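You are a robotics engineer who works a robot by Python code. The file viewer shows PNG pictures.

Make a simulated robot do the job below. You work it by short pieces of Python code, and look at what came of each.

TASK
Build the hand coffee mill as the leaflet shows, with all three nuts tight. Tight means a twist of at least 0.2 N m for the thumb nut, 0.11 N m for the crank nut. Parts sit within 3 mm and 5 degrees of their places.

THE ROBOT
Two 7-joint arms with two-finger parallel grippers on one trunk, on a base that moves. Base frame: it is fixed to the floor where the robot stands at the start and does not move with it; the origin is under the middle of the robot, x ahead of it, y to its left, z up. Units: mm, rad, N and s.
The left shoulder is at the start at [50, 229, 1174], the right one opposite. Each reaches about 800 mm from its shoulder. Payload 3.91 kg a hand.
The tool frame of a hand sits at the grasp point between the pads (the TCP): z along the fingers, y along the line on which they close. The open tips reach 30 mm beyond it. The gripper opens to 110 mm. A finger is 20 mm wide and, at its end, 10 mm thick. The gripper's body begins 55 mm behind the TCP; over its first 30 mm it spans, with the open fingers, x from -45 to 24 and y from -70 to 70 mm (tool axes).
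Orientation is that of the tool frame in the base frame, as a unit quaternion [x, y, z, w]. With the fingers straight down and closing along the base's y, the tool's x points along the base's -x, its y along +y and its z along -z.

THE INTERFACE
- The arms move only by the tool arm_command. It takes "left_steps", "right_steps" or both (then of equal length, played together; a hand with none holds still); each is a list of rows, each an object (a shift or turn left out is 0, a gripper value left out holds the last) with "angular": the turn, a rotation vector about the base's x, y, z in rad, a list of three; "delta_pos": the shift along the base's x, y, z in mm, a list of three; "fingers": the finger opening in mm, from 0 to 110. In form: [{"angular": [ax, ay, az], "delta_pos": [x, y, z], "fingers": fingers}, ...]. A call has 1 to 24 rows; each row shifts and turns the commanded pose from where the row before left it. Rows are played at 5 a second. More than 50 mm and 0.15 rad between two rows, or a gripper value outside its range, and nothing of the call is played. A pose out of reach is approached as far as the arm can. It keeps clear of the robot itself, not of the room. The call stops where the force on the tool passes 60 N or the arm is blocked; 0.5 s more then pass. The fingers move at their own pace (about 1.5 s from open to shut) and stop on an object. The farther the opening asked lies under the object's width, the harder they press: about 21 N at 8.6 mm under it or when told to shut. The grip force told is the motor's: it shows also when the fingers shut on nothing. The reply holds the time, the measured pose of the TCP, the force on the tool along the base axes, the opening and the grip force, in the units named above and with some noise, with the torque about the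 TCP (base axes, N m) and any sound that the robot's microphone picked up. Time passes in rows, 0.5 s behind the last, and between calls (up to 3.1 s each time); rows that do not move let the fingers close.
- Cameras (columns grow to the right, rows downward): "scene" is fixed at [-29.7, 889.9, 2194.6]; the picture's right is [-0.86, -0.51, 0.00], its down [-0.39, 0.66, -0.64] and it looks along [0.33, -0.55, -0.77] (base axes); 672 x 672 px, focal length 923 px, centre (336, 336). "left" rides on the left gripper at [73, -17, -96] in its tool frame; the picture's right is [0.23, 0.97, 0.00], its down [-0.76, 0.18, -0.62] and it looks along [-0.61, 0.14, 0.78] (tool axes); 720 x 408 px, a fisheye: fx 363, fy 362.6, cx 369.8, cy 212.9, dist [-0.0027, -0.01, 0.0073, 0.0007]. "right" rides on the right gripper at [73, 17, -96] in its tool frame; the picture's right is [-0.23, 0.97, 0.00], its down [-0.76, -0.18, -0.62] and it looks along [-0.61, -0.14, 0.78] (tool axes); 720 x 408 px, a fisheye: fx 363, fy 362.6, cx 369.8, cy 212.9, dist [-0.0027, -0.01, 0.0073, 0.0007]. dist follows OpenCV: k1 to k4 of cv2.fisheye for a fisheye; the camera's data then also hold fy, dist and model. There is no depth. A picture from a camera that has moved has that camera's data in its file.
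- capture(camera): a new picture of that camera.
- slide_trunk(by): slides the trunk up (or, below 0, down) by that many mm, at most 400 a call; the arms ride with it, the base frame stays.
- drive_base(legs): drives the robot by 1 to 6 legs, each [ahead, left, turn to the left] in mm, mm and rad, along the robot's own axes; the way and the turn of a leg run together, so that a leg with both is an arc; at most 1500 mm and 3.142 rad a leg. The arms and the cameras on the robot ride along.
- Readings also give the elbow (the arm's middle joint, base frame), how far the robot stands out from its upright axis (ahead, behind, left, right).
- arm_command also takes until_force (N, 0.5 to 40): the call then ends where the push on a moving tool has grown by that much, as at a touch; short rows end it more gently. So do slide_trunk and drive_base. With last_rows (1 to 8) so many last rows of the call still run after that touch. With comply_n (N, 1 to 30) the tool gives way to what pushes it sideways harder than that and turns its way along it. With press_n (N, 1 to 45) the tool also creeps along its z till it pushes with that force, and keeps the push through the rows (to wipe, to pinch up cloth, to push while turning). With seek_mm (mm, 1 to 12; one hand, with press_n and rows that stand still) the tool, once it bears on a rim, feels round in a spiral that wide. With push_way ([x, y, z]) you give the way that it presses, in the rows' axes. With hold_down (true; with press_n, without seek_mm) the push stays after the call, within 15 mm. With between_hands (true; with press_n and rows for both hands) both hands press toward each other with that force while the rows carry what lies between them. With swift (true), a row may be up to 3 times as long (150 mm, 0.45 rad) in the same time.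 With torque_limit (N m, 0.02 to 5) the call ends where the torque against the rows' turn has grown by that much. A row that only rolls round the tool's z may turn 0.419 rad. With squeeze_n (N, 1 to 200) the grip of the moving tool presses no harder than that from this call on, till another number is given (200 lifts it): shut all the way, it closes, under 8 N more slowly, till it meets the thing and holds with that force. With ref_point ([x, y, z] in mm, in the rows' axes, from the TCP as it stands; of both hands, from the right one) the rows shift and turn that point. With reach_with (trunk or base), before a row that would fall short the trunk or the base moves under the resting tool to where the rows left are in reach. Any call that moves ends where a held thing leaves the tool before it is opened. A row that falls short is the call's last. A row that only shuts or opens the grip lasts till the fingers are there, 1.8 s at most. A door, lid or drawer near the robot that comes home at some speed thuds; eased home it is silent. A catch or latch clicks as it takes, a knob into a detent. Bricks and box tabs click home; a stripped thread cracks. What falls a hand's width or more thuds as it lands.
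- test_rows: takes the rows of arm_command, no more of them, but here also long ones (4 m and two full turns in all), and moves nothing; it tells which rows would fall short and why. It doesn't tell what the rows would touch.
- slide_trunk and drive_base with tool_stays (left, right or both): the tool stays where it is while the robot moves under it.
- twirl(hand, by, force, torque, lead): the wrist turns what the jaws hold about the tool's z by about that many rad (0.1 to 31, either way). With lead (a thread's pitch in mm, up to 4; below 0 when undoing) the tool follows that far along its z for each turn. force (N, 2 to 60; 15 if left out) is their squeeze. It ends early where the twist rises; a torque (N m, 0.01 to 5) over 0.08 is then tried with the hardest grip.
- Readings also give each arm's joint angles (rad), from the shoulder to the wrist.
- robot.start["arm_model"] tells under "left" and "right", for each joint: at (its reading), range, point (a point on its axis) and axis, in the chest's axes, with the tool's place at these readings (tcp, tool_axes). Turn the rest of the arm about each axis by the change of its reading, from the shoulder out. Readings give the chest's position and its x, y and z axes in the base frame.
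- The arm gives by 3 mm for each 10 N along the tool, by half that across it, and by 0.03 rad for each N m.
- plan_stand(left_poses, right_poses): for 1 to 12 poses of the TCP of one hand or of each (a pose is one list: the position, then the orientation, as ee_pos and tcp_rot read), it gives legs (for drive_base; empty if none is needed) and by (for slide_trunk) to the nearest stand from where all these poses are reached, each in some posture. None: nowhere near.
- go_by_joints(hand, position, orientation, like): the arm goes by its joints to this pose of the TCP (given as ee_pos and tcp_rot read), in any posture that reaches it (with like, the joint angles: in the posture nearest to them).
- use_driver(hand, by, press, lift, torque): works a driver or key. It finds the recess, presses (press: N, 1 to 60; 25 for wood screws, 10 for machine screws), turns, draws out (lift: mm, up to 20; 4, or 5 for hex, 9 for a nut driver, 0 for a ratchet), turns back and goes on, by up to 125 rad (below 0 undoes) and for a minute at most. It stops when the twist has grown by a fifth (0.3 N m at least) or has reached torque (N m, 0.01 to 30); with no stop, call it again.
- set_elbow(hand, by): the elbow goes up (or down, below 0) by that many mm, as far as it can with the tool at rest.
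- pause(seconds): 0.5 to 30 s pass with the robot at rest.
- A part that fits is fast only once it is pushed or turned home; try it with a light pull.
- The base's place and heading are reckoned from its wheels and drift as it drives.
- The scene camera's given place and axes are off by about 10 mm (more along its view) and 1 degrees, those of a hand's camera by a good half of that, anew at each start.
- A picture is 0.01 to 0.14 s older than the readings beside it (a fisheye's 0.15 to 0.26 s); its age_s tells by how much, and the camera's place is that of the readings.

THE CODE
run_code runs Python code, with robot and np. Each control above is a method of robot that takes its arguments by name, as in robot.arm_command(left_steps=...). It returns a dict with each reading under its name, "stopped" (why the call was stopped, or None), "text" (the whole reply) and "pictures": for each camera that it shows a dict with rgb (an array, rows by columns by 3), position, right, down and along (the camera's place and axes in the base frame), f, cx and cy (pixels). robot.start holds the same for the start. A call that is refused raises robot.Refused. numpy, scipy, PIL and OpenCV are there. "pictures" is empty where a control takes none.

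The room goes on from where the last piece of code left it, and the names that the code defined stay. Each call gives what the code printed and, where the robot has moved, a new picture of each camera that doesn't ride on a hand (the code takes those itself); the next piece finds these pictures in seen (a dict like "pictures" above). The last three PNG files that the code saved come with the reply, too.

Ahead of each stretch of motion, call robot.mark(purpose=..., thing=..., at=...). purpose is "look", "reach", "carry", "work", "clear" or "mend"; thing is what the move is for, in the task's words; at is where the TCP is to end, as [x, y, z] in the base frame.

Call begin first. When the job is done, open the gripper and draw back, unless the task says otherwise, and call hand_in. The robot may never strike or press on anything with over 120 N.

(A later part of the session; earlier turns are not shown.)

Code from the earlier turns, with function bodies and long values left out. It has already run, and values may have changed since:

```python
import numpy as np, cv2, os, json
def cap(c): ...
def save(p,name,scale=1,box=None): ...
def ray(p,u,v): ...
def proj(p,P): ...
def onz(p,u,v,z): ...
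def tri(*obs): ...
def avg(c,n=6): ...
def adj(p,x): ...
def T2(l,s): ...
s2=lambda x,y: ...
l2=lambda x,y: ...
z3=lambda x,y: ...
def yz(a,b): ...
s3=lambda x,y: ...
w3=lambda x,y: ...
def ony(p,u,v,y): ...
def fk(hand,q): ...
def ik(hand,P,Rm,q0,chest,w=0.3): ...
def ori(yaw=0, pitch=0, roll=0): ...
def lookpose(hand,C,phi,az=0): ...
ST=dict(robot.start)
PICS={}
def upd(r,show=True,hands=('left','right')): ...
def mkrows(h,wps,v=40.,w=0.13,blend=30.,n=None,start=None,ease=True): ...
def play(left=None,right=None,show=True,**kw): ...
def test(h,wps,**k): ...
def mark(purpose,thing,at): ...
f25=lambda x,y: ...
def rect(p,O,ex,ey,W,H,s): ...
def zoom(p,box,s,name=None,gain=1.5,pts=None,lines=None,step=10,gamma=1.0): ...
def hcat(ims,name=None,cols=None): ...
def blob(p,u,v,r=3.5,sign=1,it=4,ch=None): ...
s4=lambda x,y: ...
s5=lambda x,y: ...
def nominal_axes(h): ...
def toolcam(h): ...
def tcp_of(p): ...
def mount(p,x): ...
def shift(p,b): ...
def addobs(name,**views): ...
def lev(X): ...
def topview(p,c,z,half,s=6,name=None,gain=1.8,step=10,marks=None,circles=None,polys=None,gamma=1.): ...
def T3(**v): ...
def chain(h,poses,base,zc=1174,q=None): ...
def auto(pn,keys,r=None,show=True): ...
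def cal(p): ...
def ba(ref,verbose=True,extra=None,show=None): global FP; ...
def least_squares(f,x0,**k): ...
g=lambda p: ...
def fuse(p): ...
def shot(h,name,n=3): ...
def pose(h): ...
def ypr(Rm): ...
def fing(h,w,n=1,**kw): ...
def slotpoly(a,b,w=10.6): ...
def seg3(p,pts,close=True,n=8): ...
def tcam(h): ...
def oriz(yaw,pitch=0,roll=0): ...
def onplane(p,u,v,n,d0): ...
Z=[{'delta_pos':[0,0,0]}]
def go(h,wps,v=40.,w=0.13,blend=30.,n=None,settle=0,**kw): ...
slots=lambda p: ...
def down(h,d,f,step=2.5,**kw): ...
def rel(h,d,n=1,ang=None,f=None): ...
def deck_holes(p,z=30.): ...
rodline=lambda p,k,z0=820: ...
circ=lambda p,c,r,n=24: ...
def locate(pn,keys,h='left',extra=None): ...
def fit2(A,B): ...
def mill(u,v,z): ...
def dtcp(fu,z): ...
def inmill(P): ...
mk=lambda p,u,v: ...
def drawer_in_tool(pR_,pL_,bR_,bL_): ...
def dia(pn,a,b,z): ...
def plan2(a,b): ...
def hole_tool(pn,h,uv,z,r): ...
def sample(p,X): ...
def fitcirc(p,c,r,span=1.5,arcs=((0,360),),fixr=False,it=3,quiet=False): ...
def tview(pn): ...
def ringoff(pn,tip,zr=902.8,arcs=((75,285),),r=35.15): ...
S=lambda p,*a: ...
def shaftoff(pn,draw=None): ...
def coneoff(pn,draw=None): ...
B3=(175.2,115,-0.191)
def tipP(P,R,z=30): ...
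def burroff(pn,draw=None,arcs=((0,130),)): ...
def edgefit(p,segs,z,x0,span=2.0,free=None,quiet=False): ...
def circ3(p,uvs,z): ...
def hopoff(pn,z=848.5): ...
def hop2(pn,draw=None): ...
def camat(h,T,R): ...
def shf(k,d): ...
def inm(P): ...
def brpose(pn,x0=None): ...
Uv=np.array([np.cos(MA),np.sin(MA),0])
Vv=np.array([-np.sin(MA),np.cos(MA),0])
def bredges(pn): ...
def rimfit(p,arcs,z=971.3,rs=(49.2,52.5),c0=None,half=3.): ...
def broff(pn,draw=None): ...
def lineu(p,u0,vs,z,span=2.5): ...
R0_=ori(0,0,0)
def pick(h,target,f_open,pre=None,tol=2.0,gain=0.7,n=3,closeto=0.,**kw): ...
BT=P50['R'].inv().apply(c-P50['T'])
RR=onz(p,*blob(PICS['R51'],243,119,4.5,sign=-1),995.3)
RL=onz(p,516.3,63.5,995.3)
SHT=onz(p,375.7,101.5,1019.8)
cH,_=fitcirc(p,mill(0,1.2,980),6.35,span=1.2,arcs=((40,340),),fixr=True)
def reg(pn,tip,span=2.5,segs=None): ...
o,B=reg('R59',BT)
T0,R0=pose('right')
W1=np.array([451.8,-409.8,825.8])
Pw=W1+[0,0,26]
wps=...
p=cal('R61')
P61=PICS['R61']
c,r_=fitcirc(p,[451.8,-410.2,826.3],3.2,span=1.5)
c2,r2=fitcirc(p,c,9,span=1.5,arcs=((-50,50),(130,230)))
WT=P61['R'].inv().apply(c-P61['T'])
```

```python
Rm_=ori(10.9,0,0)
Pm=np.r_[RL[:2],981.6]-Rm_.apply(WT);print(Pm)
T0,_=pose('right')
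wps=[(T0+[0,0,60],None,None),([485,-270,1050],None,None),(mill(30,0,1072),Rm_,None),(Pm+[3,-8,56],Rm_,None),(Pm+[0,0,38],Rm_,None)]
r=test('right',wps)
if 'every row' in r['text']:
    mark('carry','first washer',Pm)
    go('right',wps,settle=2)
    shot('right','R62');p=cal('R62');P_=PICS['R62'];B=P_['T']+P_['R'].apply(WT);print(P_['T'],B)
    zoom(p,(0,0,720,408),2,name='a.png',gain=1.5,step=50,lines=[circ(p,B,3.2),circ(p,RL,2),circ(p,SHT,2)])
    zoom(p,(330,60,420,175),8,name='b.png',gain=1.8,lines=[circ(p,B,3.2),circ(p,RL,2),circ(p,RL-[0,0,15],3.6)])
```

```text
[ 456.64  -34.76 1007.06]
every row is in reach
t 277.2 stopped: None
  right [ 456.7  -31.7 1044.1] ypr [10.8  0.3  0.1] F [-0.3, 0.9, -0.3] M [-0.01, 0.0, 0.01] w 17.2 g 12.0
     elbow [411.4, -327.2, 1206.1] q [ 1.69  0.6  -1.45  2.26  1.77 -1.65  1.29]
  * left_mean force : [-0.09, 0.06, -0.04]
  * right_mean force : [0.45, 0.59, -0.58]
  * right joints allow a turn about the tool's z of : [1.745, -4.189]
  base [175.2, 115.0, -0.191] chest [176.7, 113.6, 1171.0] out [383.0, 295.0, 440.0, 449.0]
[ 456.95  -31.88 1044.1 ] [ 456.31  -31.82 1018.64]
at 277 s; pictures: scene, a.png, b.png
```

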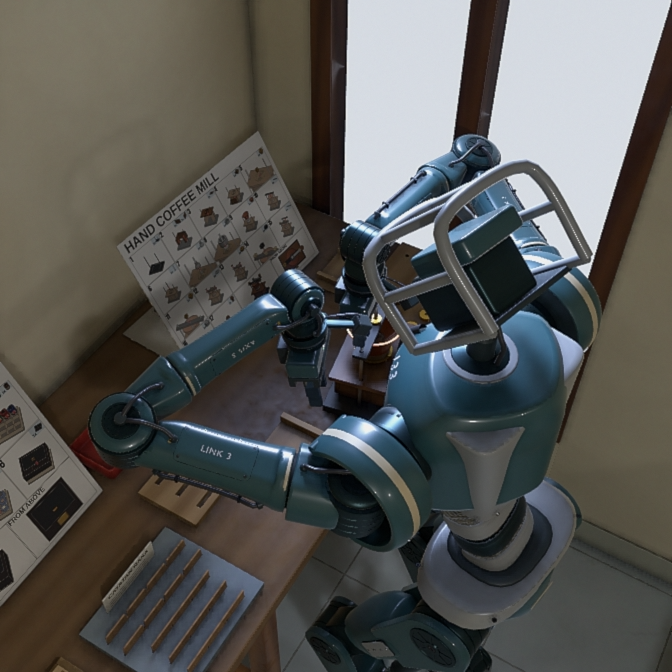

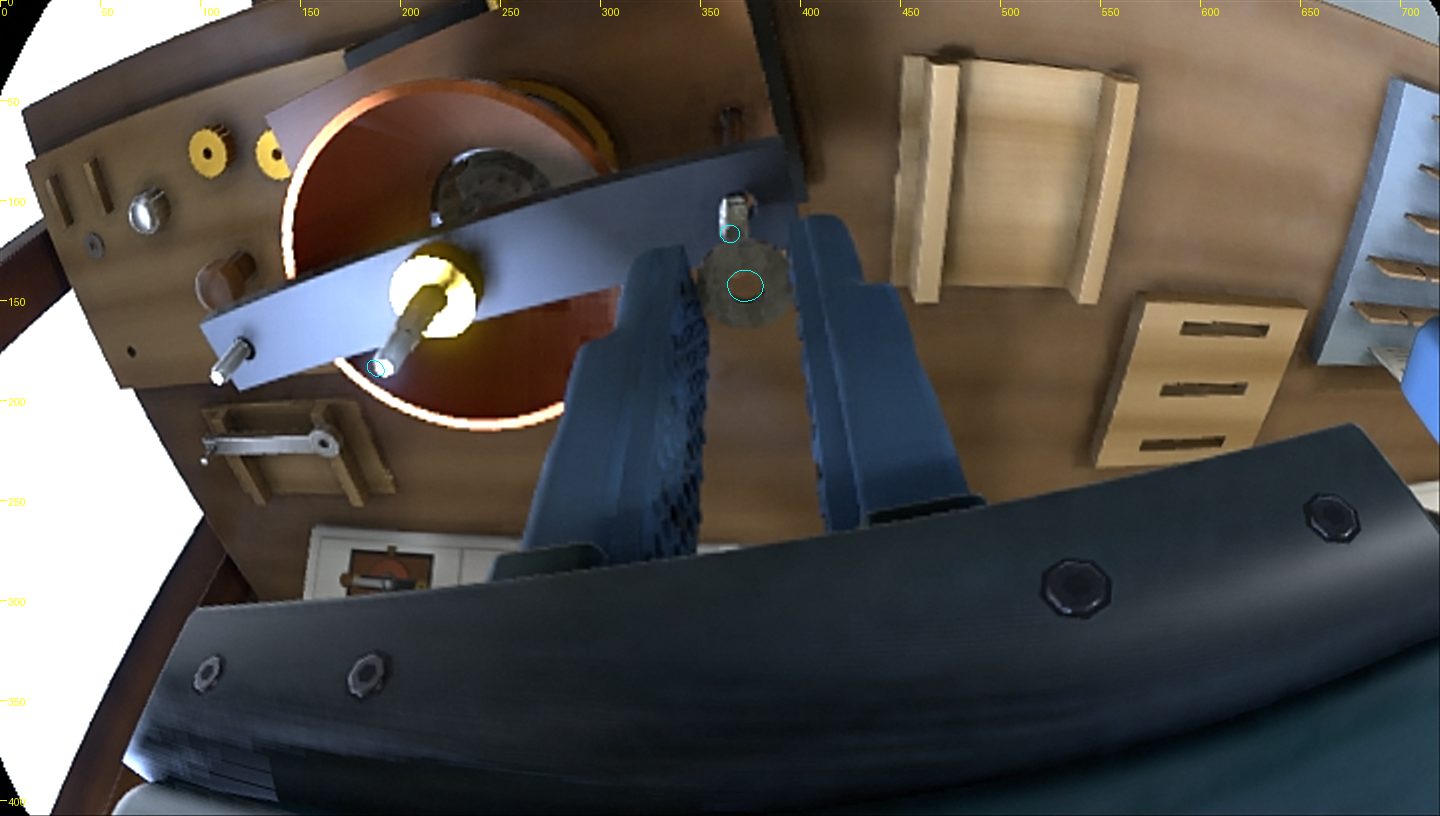

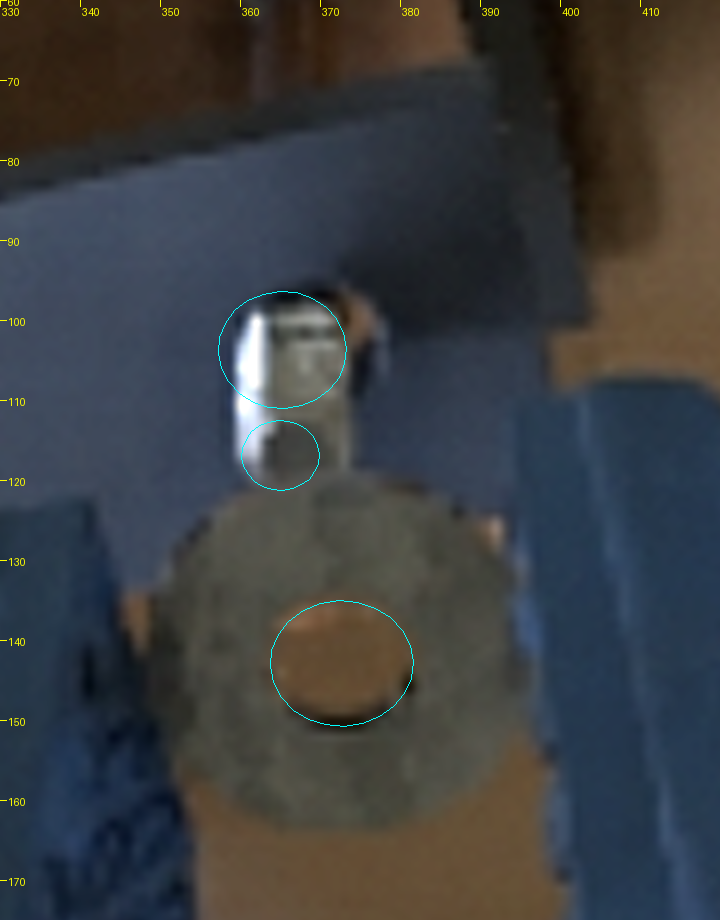

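```python
play(right=rel('right',[-0.1,0,-19],3)+Z*2)
def wview(pn,tip,rod,name='a.png',r=3.2):
    p=cal(pn);P_=PICS[pn];B=P_['T']+P_['R'].apply(tip);print('TCP',P_['T'],'B',B,'rod-B',rod-B)
    zoom(p,(335,85,410,175),11,name=name,gain=1.8,lines=[circ(p,B,r),circ(p,[B[0],B[1],rod[2]],2),circ(p,[B[0],B[1],rod[2]-15],3)],step=5);return p,B
shot('right','R63');p,B=wview('R63',WT,RL)
```

```text
t 278.3 stopped: None
  right [ 455.4  -34.9 1024.4] ypr [10.9  0.3  0.1] F [-0.4, 0.8, 0.4] M [-0.01, 0.02, 0.02] w 17.2 g 12.2
     elbow [411.9, -328.1, 1195.1] q [ 1.66  0.61 -1.48  2.28  1.72 -1.63  1.29]
  * left_mean force : [-0.23, 0.11, 0.25]
  * right_mean force : [-0.54, 0.25, 0.18]
  * right joints allow a turn about the tool's z of : [1.745, -4.189]
  base [175.2, 115.0, -0.191] chest [176.8, 113.5, 1171.0] out [383.0, 295.0, 440.0, 450.0]
TCP [ 456.53  -34.76 1024.56] B [455.91 -34.68 999.1 ] rod-B [ 0.21 -0.04 -3.8 ]
at 278 s; pictures: scene, a.png
```

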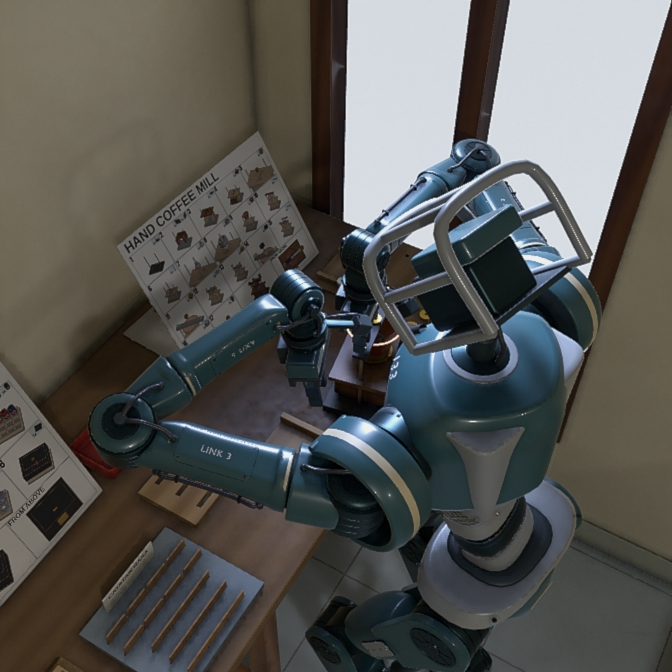

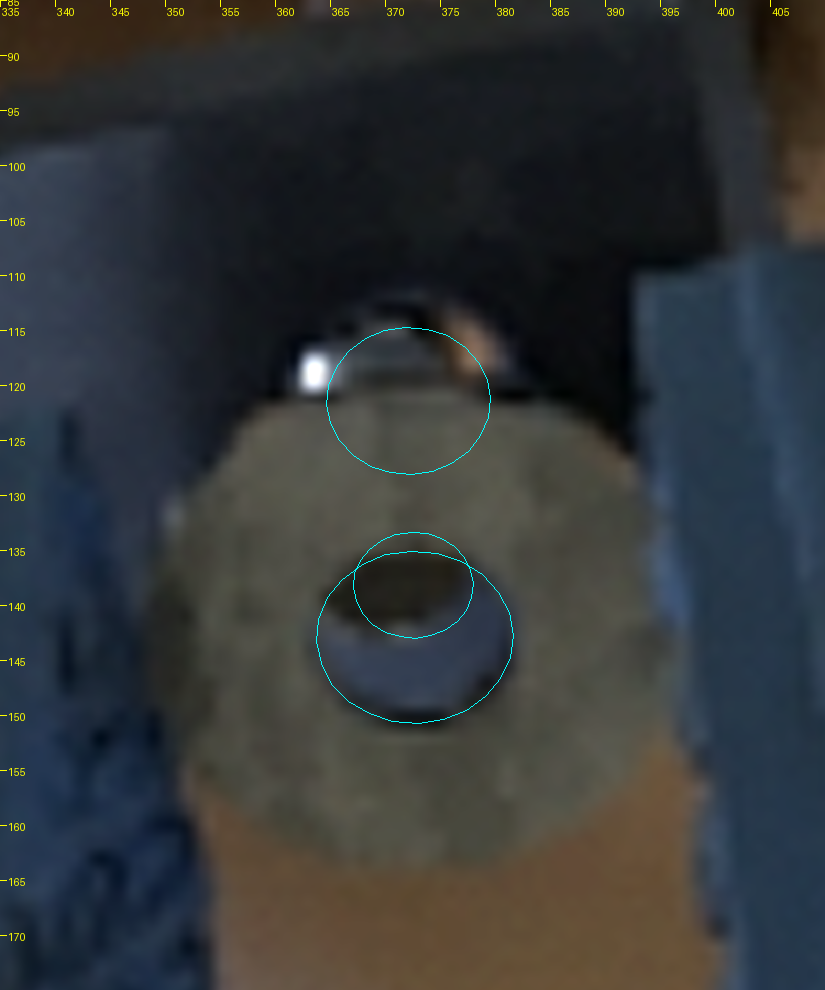

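```python
r=play(right=rel('right',-0.5*Uv-0.9*Vv+[0,0,-1],1)+Z+rel('right',[0,0,-6],5)+rel('right',[0,0,-9],4),until_force=2)
upd(robot.pause(seconds=0.5),False);print(ST['right_mean force'])
shot('right','R64');p,B=wview('R64',WT,RL)
```

```text
t 280.2 stopped: stopped in row 7 (right hand): the force on the tool changed by as much as was asked; the commanded pose now lies on the row's line, as far along as the tool got
  right [ 456.1  -34.4 1020. ] ypr [10.8  0.3  0.1] F [-0.7, 0.7, -0.2] M [-0.01, 0.02, 0.04] w 17.2 g 12.0
     elbow [411.3, -332.7, 1193.3] q [ 1.64  0.62 -1.49  2.28  1.7  -1.62  1.29]
  * right joints allow a turn about the tool's z of : [1.745, -4.189]
  * stopped in row 7 (right hand) : the force on the tool changed by as much as was asked; the commanded pose now lies on the row's line, as far along as the tool got
  base [175.2, 115.0, -0.191] chest [176.7, 113.5, 1171.0] out [383.0, 295.0, 440.0, 451.0]
[-0.43, 0.61, -0.07]
TCP [ 457.    -35.15 1020.08] B [456.37 -35.08 994.62] rod-B [-0.25  0.36  0.68]
at 281 s; pictures: scene, a.png
```

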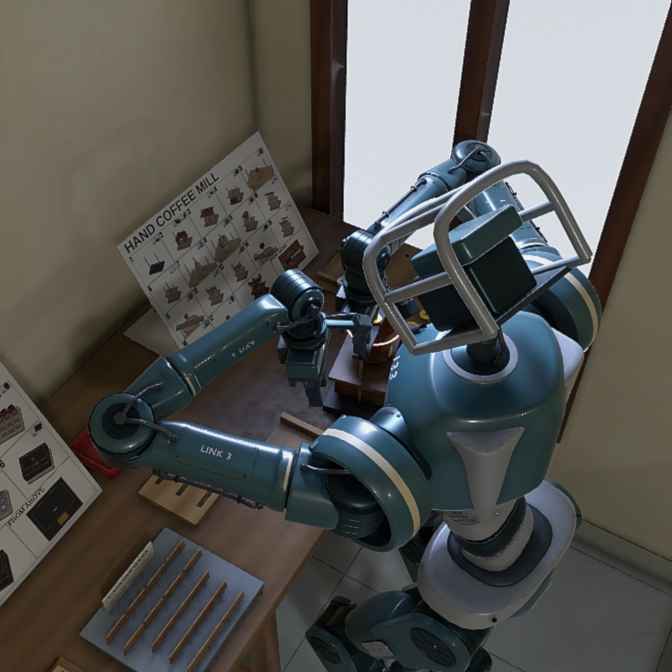

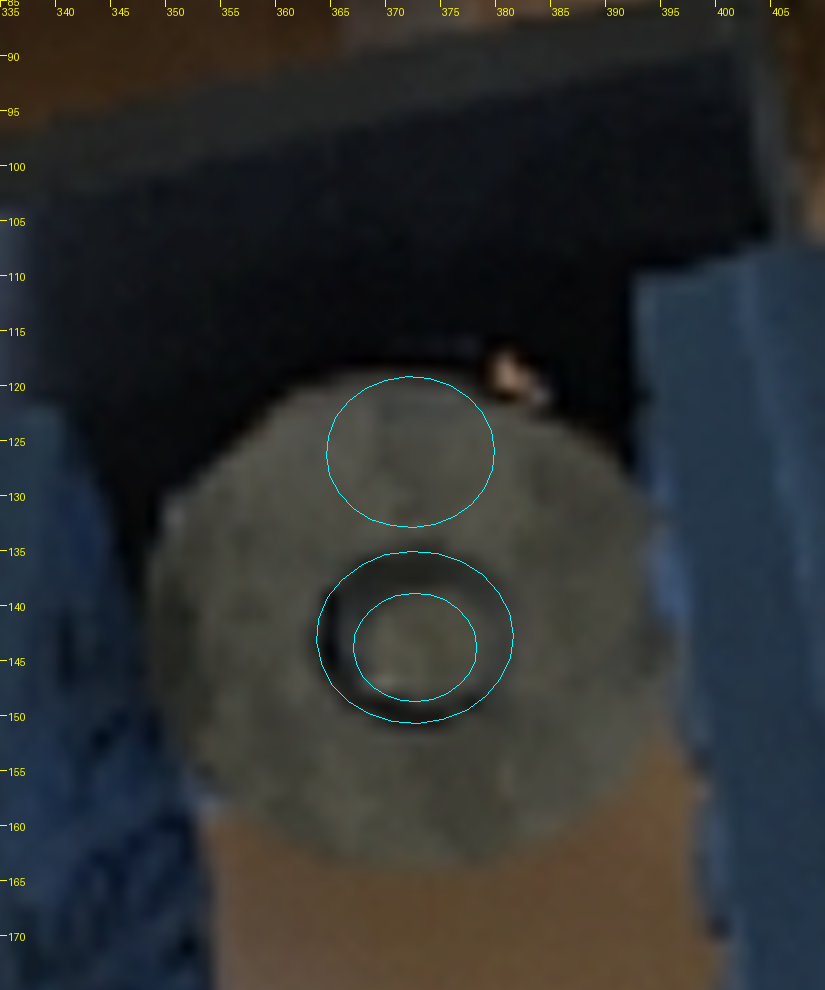

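```python
r=play(right=rel('right',0.4*Vv+0.2*Uv+[0,0,-1],2)+rel('right',[0,0,-3],3),press_n=2)
print(ST['right_mean force'])
shot('right','R65');p,B=wview('R65',WT,RL)
```

```text
t 282.0 stopped: None
  right [ 456.8  -35.4 1012.5] ypr [10.9  0.3  0.1] F [0.1, 0.1, -0.1] M [-0.02, 0.0, -0.01] w 17.2 g 12.3
     elbow [411.7, -329.5, 1187.9] q [ 1.63  0.62 -1.5   2.29  1.68 -1.61  1.29]
  * right joints allow a turn about the tool's z of : [1.745, -4.189]
  base [175.2, 115.0, -0.191] chest [176.8, 113.5, 1171.0] out [383.0, 295.0, 440.0, 451.0]
[-0.43, 0.61, -0.07]
TCP [ 456.68  -35.69 1012.28] B [456.03 -35.62 986.82] rod-B [0.1  0.9  8.48]
at 282 s; pictures: scene, a.png
```

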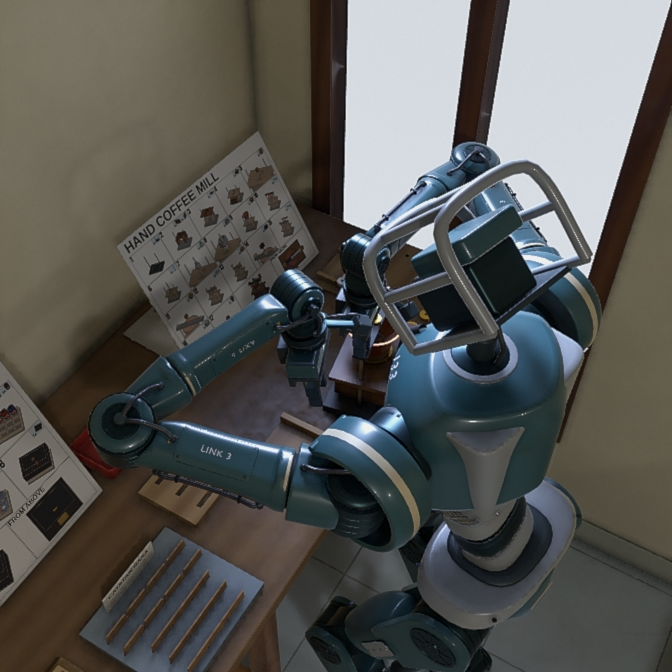

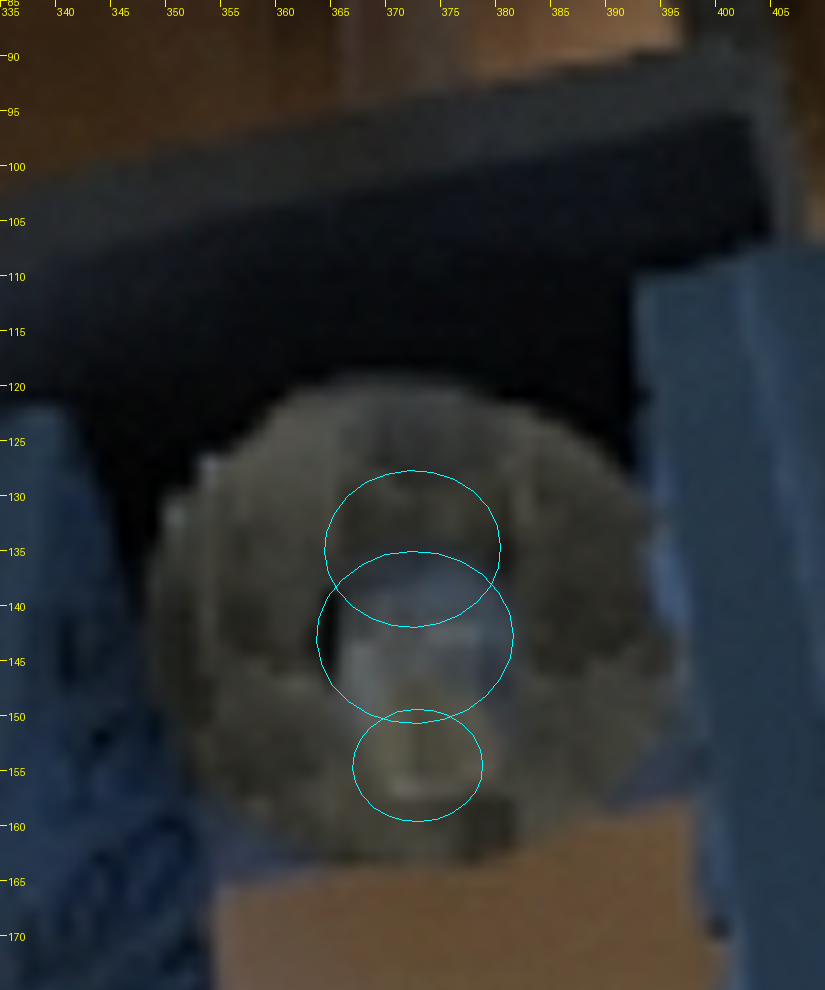

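```python
def vline(obs):
    A=[];b=[]
    for k,u,v in obs:
        o,d=ray(cal(k),u,v);n=np.array([-d[1],d[0]]);n/=np.linalg.norm(n);A.append(n);b.append(n@o[:2])
    x=np.linalg.lstsq(np.array(A),np.array(b),rcond=None)[0];return x,np.array(A)@x-b
print('bevel edge',vline([('R60',224,158),('R60',149,299),('R12',188,17),('R12',60,225),('R12',15,380)]))
print('outer edge a',vline([('R60',207,113),('R60',17,395),('R12',163,0),('R12',0,260)]))
print('outer edge b',vline([('R60',255,217),('R12',220,58),('R12',143,247)]))
zoom(cal('R21'),(230,60,360,300),4,name='a.png',gain=1.6)
for u,v in ((338,80),(336,270),(315,80),(311,125),(262,95),(209,290)):
    o,d=ray(cal('R21'),u,v);print((u,v),[ (o+d*(y-o[1])/d[1]).round(1)[0] for y in (-495,-503,-520,-550)])
```

```text
bevel edge (array([ 473.54, -507.4 ]), array([ 0.04, -0.03, -0.27,  0.36, -0.1 ]))
outer edge a (array([ 462.38, -549.34]), array([-1.27,  2.32,  3.03, -4.07]))
outer edge b (array([ 524.77, -508.74]), array([ 0.01, -0.49,  0.48]))
(338, 80) [540.2, 537.6, 532.2, 522.7]
(336, 270) [541.8, 539.4, 534.2, 525.0]
(315, 80) [522.2, 518.5, 510.7, 496.9]
(311, 125) [523.8, 520.2, 512.6, 499.2]
(262, 95) [478.8, 472.4, 458.8, 434.7]
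(209, 290) [478.2, 471.7, 458.0, 433.8]
at 282 s; pictures: a.png
```

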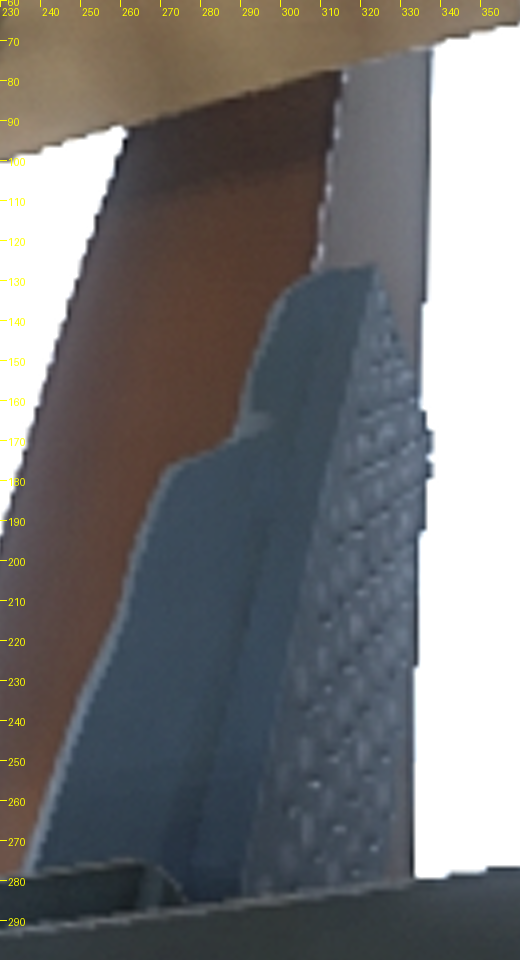

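```python
play(right=rel('right',[0,0,-1.5],1)+[{'fingers':28.}]+Z,show=False)
shot('right','R66',n=1)
T0,R0=pose('right')
W2=np.array([488.5,-438.8,818.4]);Pw=np.array([W2[0],W2[1],846.8])
mark('reach','second washer',Pw)
wps=[(T0+[0,0,45],None,28),(mill(28,20,1072),None,28),([500,-250,1050],ori(4,0,0),28),(Pw+[0,45,75],R0_,28),(Pw+[0,20,40],R0_,28)]
go('right',wps,show=False)
r=play(right=rel('right',[0,-19,-16],4)+Z*2,until_force=5)
shot('right','R67');p=cal('R67')
c,r_=fitcirc(p,W2,9.0,span=2.5);print(PICS['R67']['T'])
zoom(p,(0,0,720,408),2,name='a.png',gain=1.3,step=50,lines=[circ(p,c,r_)])
zoom(cal('R66'),(320,85,425,185),7,name='b.png',gain=2.5)
```

```text
t 287.8 stopped: None
  right [ 487.4 -437.8  869.6] ypr [ 0.5 -0.   0.3] F [0.0, -0.1, 0.3] M [-0.02, 0.0, 0.01] w 28.3 g 0.2
     elbow [198.2, -432.0, 1146.1] q [ 1.26  1.37 -1.55  1.59  1.51 -1.28  0.03]
  * left_mean force : [0.25, 0.09, -0.25]
  * right_mean force : [0.12, -0.62, 0.03]
  * right joints allow a turn about the tool's z of : [2.967, -2.967]
  base [175.2, 115.0, -0.191] chest [176.8, 113.5, 1171.1] out [458.0, 295.0, 440.0, 582.0]
circle [ 488.5 -438.6  818.4] r 9.03 n 90 med 0.05
[ 487.9  -438.52  870.27]
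at 288 s; pictures: scene, a.png, b.png
```

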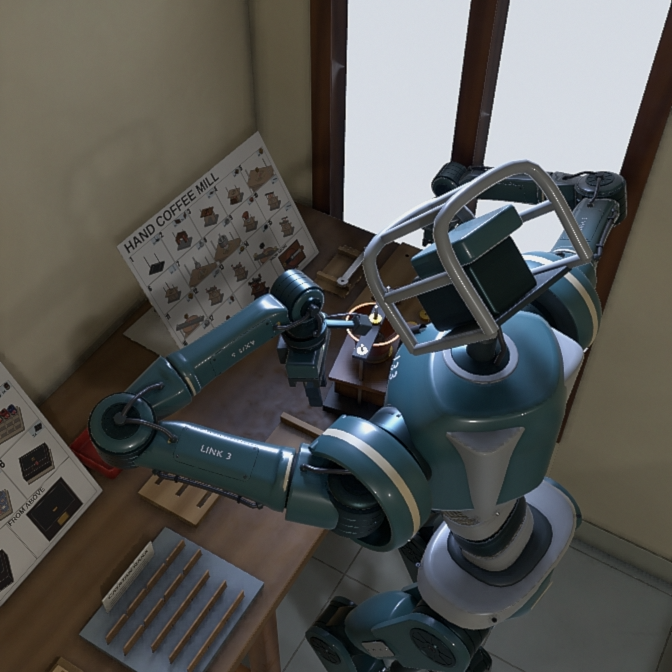

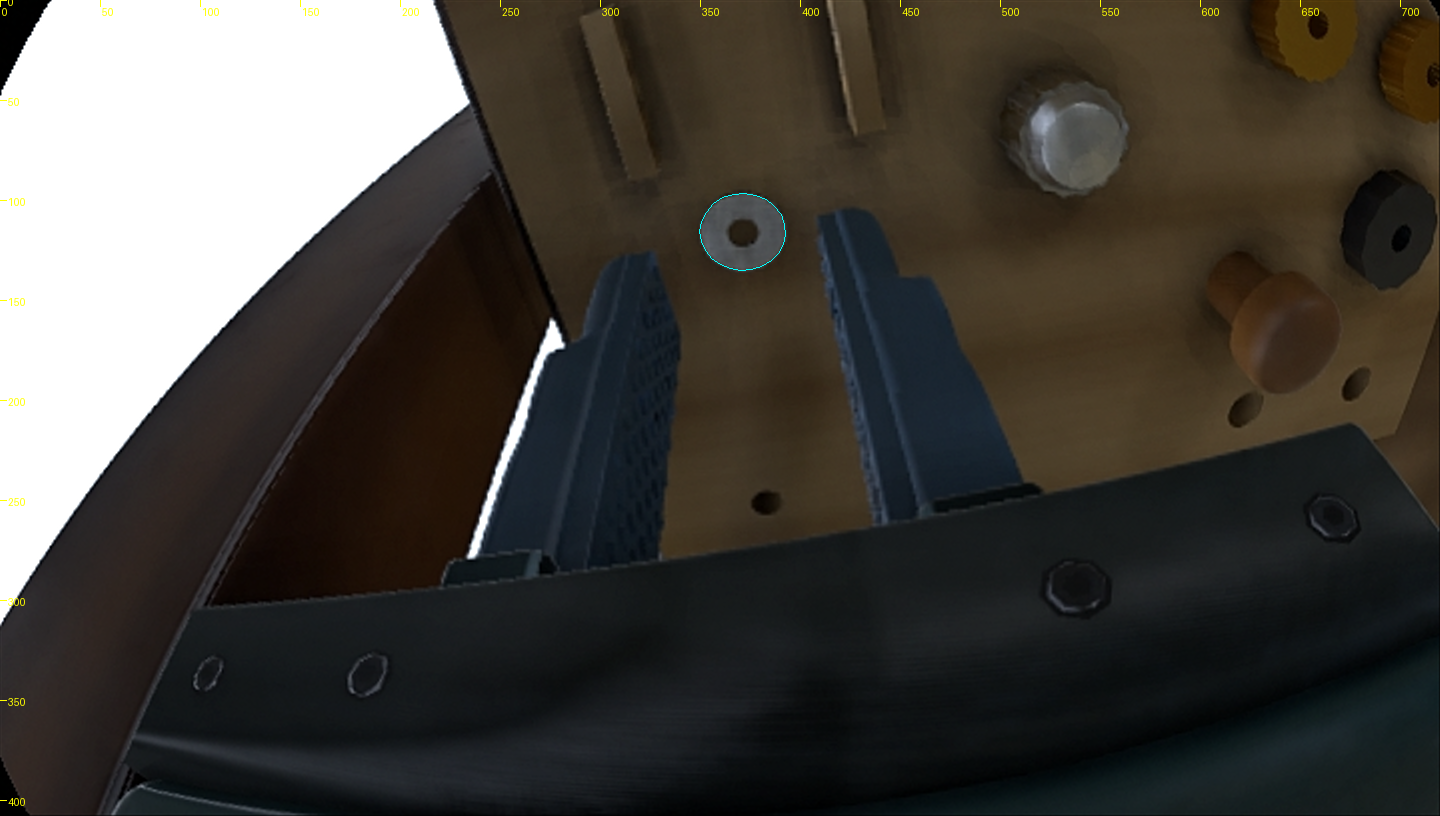

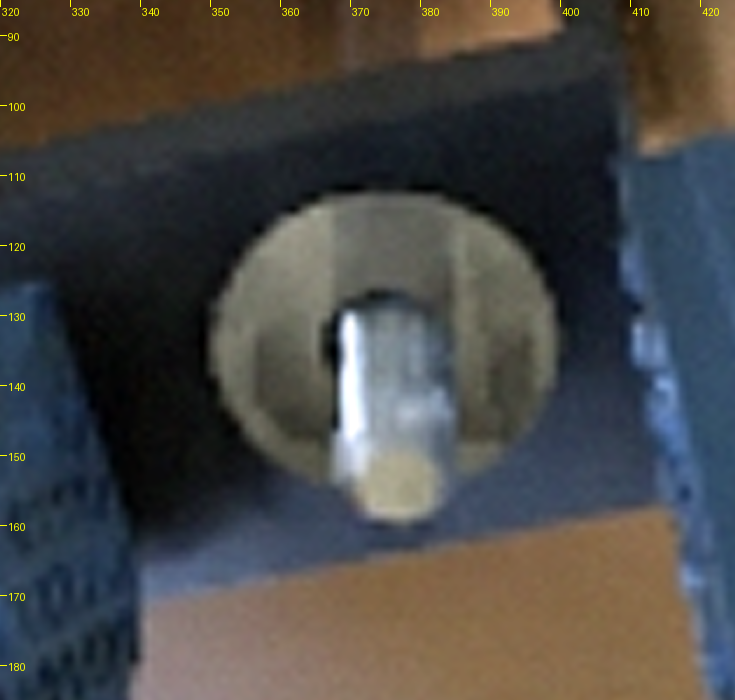

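```python
r=play(right=rel('right',[0.4,0,-19],4,f=24)+rel('right',[0,0,-8],8),until_force=2.5)
r=play(right=Z*2,press_n=2)
shot('right','R68');p=cal('R68');c,r_=fitcirc(p,W2,9.0,span=2.5);print(PICS['R68']['T'],PICS['R68']['R'].inv().apply(c-PICS['R68']['T']))
zoom(p,(300,90,450,220),6,name='a.png',gain=1.8,lines=[circ(p,c,r_)])
```

```text
t 290.5 stopped: stopped in row 11 (right hand): the force on the tool changed by as much as was asked; the commanded pose now lies on the row's line, as far along as the tool got
  right [ 487.8 -436.5  846.7] ypr [-0.2  0.   0.3] F [-0.4, 0.7, 0.5] M [0.02, 0.04, 0.01] w 24.7 g 0.0
     elbow [208.4, -429.3, 1141.3] q [ 1.28  1.35 -1.65  1.57  1.51 -1.21  0.04]
  * right joints allow a turn about the tool's z of : [2.967, -2.967]
  * stopped in row 11 (right hand) : the force on the tool changed by as much as was asked; the commanded pose now lies on the row's line, as far along as the tool got
  base [175.2, 115.0, -0.191] chest [176.7, 113.5, 1171.1] out [458.0, 295.0, 440.0, 580.0]
t 291.1 stopped: None
  right [ 488.2 -436.1  846.6] ypr [-0.2  0.   0.2] F [-1.3, -0.3, 2.4] M [-0.05, 0.02, -0.03] w 24.7 g 0.1
     elbow [207.7, -429.1, 1142.4] q [ 1.28  1.35 -1.65  1.56  1.51 -1.21  0.04]
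  * left_mean force : [-0.24, -0.13, -0.18]
  * right_mean force : [-0.87, -0.2, 2.2]
  * right joints allow a turn about the tool's z of : [2.967, -2.967]
  base [175.1, 115.0, -0.191] chest [176.5, 113.7, 1171.2] out [458.0, 295.0, 440.0, 580.0]
circle [ 488.28 -438.94  818.4 ] r 9.05 n 90 med 0.05
[ 489.06 -437.44  846.55] [ 0.77 -1.62 28.15]
at 291 s; pictures: scene, a.png
```

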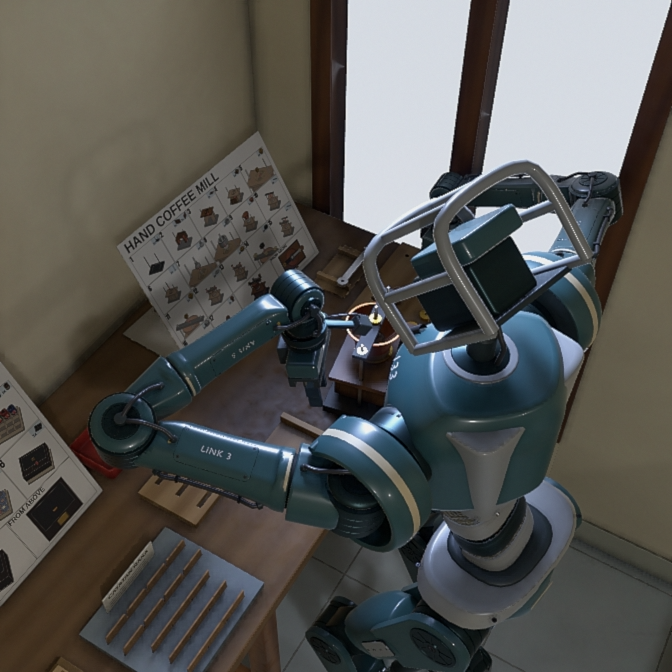

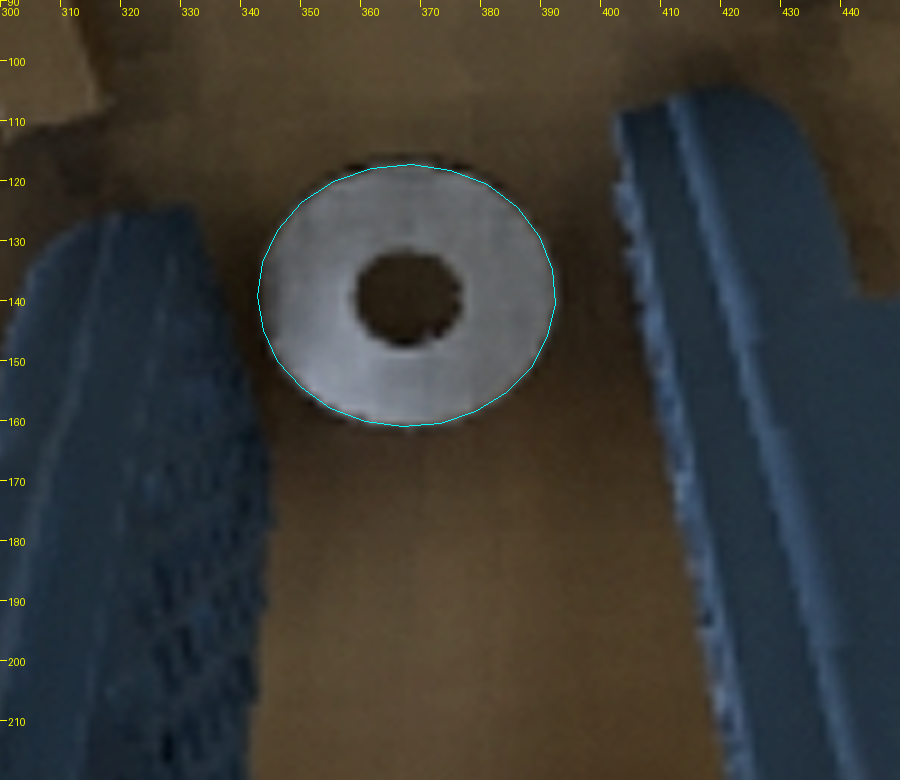

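```python
play(right=[{'fingers':0.}]+Z,squeeze_n=12)
print(ST['right_grip_width'])
if 15<ST['right_grip_width']<19:
    mark('carry','second washer',np.r_[RR[:2],1010])
    play(right=rel('right',[0,1,6],1)+rel('right',[0,12,24],2)+Z)
shot('right','R69');p=cal('R69');P69=PICS['R69']
B=P69['T']+P69['R'].apply([0.7,0,28.2]);c,r_=fitcirc(p,B,3.2,span=1.5);c2,r2=fitcirc(p,c,9,span=1.5,arcs=((-50,50),(130,230)));WT=P69['R'].inv().apply(c-P69['T']);print(WT)
zoom(p,(300,90,450,220),6,name='a.png',gain=1.8,lines=[circ(p,c,r_),circ(p,c2,r2)])
```

```text
t 292.2 stopped: None
  right [ 488.2 -436.3  846.6] ypr [-0.  -0.1  0.2] F [-1.0, 0.0, 2.4] M [-0.08, 0.05, -0.02] w 16.3 g 12.4
     elbow [205.6, -430.4, 1143.8] q [ 1.27  1.35 -1.64  1.57  1.51 -1.21  0.04]
  * left_mean force : [-0.16, -0.04, -0.03]
  * right_mean force : [-0.72, -0.86, 2.5]
  * right joints allow a turn about the tool's z of : [2.967, -2.967]
  base [175.2, 115.0, -0.191] chest [176.6, 113.7, 1171.1] out [458.0, 295.0, 440.0, 580.0]
16.3
t 293.2 stopped: None
  right [ 488.3 -422.8  873.8] ypr [ 0.1 -0.1  0.2] F [0.4, 0.1, -0.2] M [0.02, -0.01, -0.04] w 16.3 g 12.1
     elbow [197.1, -428.1, 1149.7] q [ 1.31  1.38 -1.61  1.65  1.5  -1.28  0.09]
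  * right joints allow a turn about the tool's z of : [2.793, -2.967]
  base [175.2, 115.0, -0.191] chest [176.8, 113.5, 1171.1] out [455.0, 295.0, 440.0, 584.0]
circle [ 485.92 -423.38  846.14] r 3.27 n 90 med 0.07
circle [ 485.8  -423.66  846.14] r 9.20 n 50 med 0.12
[ 2.16 -0.02 28.2 ]
at 293 s; pictures: scene, a.png
```

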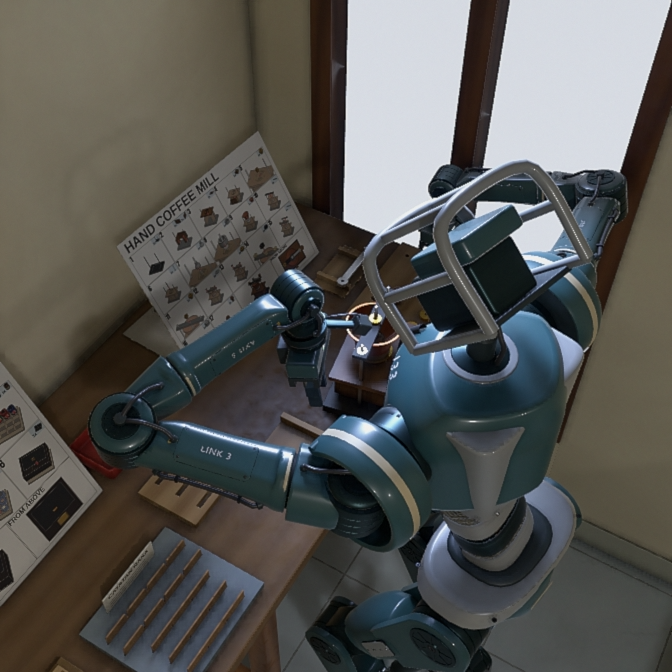

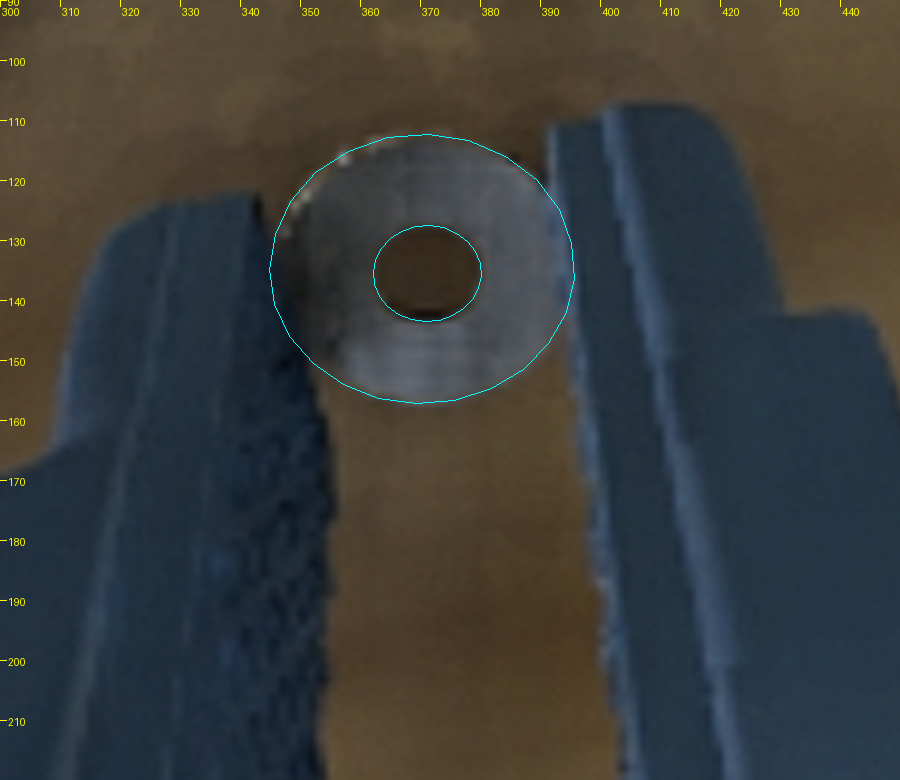

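```python
Pm=np.r_[RR[:2],981.6]-Rm_.apply(WT);print(Pm)
T0,_=pose('right')
wps=[(T0+[0,25,70],None,None),([488,-270,1050],Rm_,None),(Pm+[0,-8,50],Rm_,None),(Pm+[0,0,38],Rm_,None)]
go('right',wps,v=30,settle=2)
shot('right','R70');p=cal('R70');P_=PICS['R70'];B=P_['T']+P_['R'].apply(WT);print(P_['T'],B)
c,r_=fitcirc(p,B,3.25,span=1.5);print(P_['R'].inv().apply(c-P_['T']))
zoom(p,(330,60,420,175),8,name='b.png',gain=1.8,lines=[circ(p,B,3.2),circ(p,RR,2),circ(p,RR-[0,0,15],3.6)])
```

```text
[ 485.86 -181.65 1009.8 ]
t 296.4 stopped: None
  right [ 486.8 -178.6 1049.4] ypr [10.8  0.2  0.1] F [-0.7, -0.7, -0.4] M [-0.01, 0.01, -0.02] w 16.3 g 12.4
     elbow [300.1, -409.8, 1185.5] q [ 1.64  1.05 -1.4   2.18  1.74 -1.74  0.76]
  * left_mean force : [-0.36, 0.17, 0.37]
  * right_mean force : [-0.07, 0.4, -0.11]
  * right joints allow a turn about the tool's z of : [2.269, -3.665]
  base [175.2, 115.0, -0.191] chest [176.0, 112.9, 1172.5] out [407.0, 295.0, 440.0, 551.0]
[ 486.24 -179.33 1048.82] [ 484.03 -179.71 1020.63]
circle [ 483.71 -179.57 1020.63] r 3.02 n 90 med 0.10
[ 2.45  0.18 28.2 ]
at 296 s; pictures: scene, b.png
```

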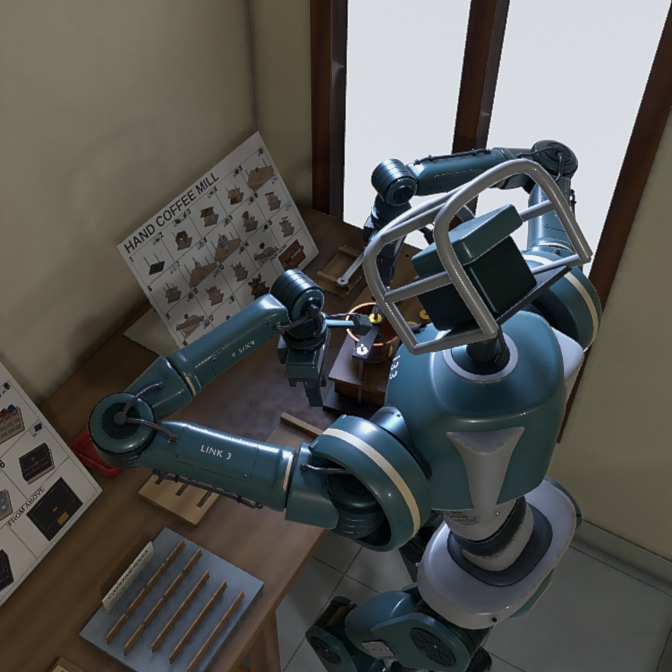

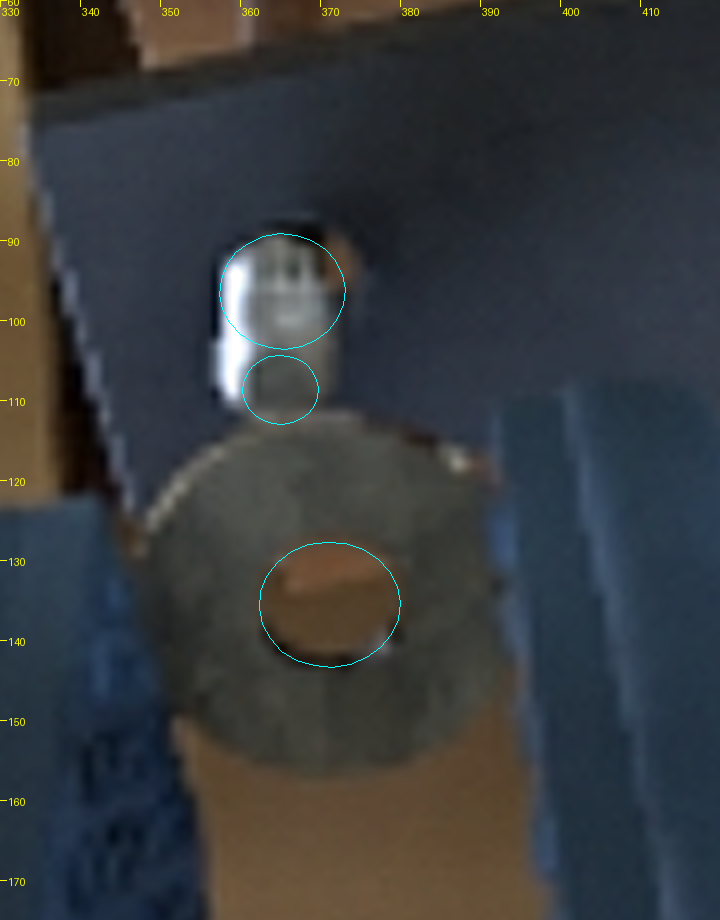

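```python
play(right=rel('right',[0,-0.2,-21.5],3)+Z*2)
RR[2]=994.6
shot('right','R71');p,B=wview('R71',WT,RR)
```

```text
t 297.5 stopped: None
  right [ 485.9 -181.9 1028.2] ypr [10.8  0.2  0.1] F [-0.1, 0.2, -0.3] M [-0.01, -0.01, 0.01] w 16.3 g 12.6
     elbow [294.6, -409.1, 1176.6] q [ 1.59  1.07 -1.42  2.2   1.68 -1.7   0.75]
  * left_mean force : [-0.15, 0.36, 0.0]
  * right_mean force : [-0.45, -0.03, -0.03]
  * right joints allow a turn about the tool's z of : [2.269, -3.665]
  base [175.2, 115.0, -0.191] chest [176.0, 112.9, 1172.5] out [407.0, 295.0, 440.0, 553.0]
TCP [ 485.76 -181.84 1029.03] B [ 483.55 -182.22 1000.84] rod-B [ 0.19  0.14 -6.24]
at 298 s; pictures: scene, a.png
```

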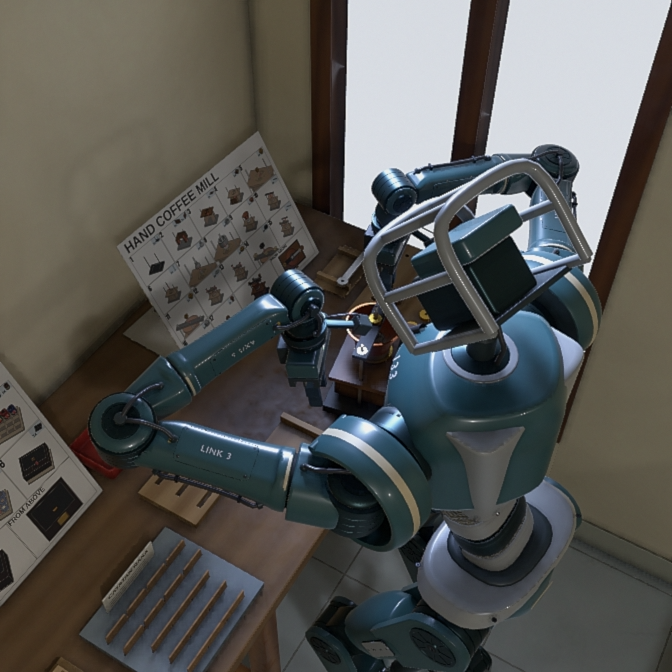

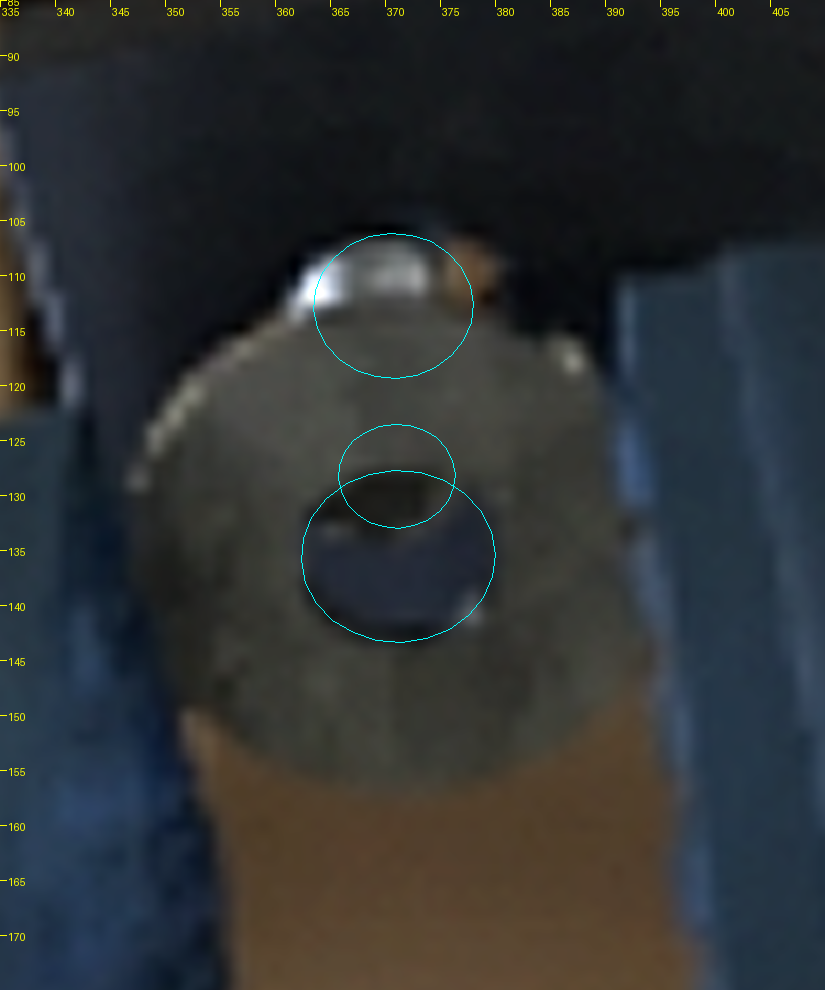

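```python
r=play(right=rel('right',0.2*Uv-0.8*Vv+[0,0,-2],1)+Z+rel('right',[0,0,-7],6)+rel('right',[0,0,-9],4),until_force=2)
if r['stopped']: upd(robot.pause(seconds=0.5),False)
else: play(right=Z,show=False)
shot('right','R72');p,B=wview('R72',WT,RR)
```

```text
t 299.0 stopped: stopped in row 5 (right hand): the force on the tool changed by as much as was asked; the commanded pose now lies on the row's line, as far along as the tool got
  right [ 486.3 -182.4 1024.8] ypr [10.8  0.2  0.1] F [-0.3, -0.2, 0.2] M [0.0, 0.04, 0.03] w 16.3 g 12.5
     elbow [295.6, -410.4, 1177.7] q [ 1.58  1.07 -1.43  2.19  1.67 -1.69  0.75]
  * right joints allow a turn about the tool's z of : [2.269, -3.665]
  * stopped in row 5 (right hand) : the force on the tool changed by as much as was asked; the commanded pose now lies on the row's line, as far along as the tool got
  base [175.2, 115.0, -0.191] chest [176.1, 112.9, 1172.5] out [409.0, 295.0, 440.0, 553.0]
TCP [ 486.97 -182.52 1024.69] B [ 484.77 -182.9   996.5 ] rod-B [-1.03  0.82 -1.9 ]
at 300 s; pictures: scene, a.png
```

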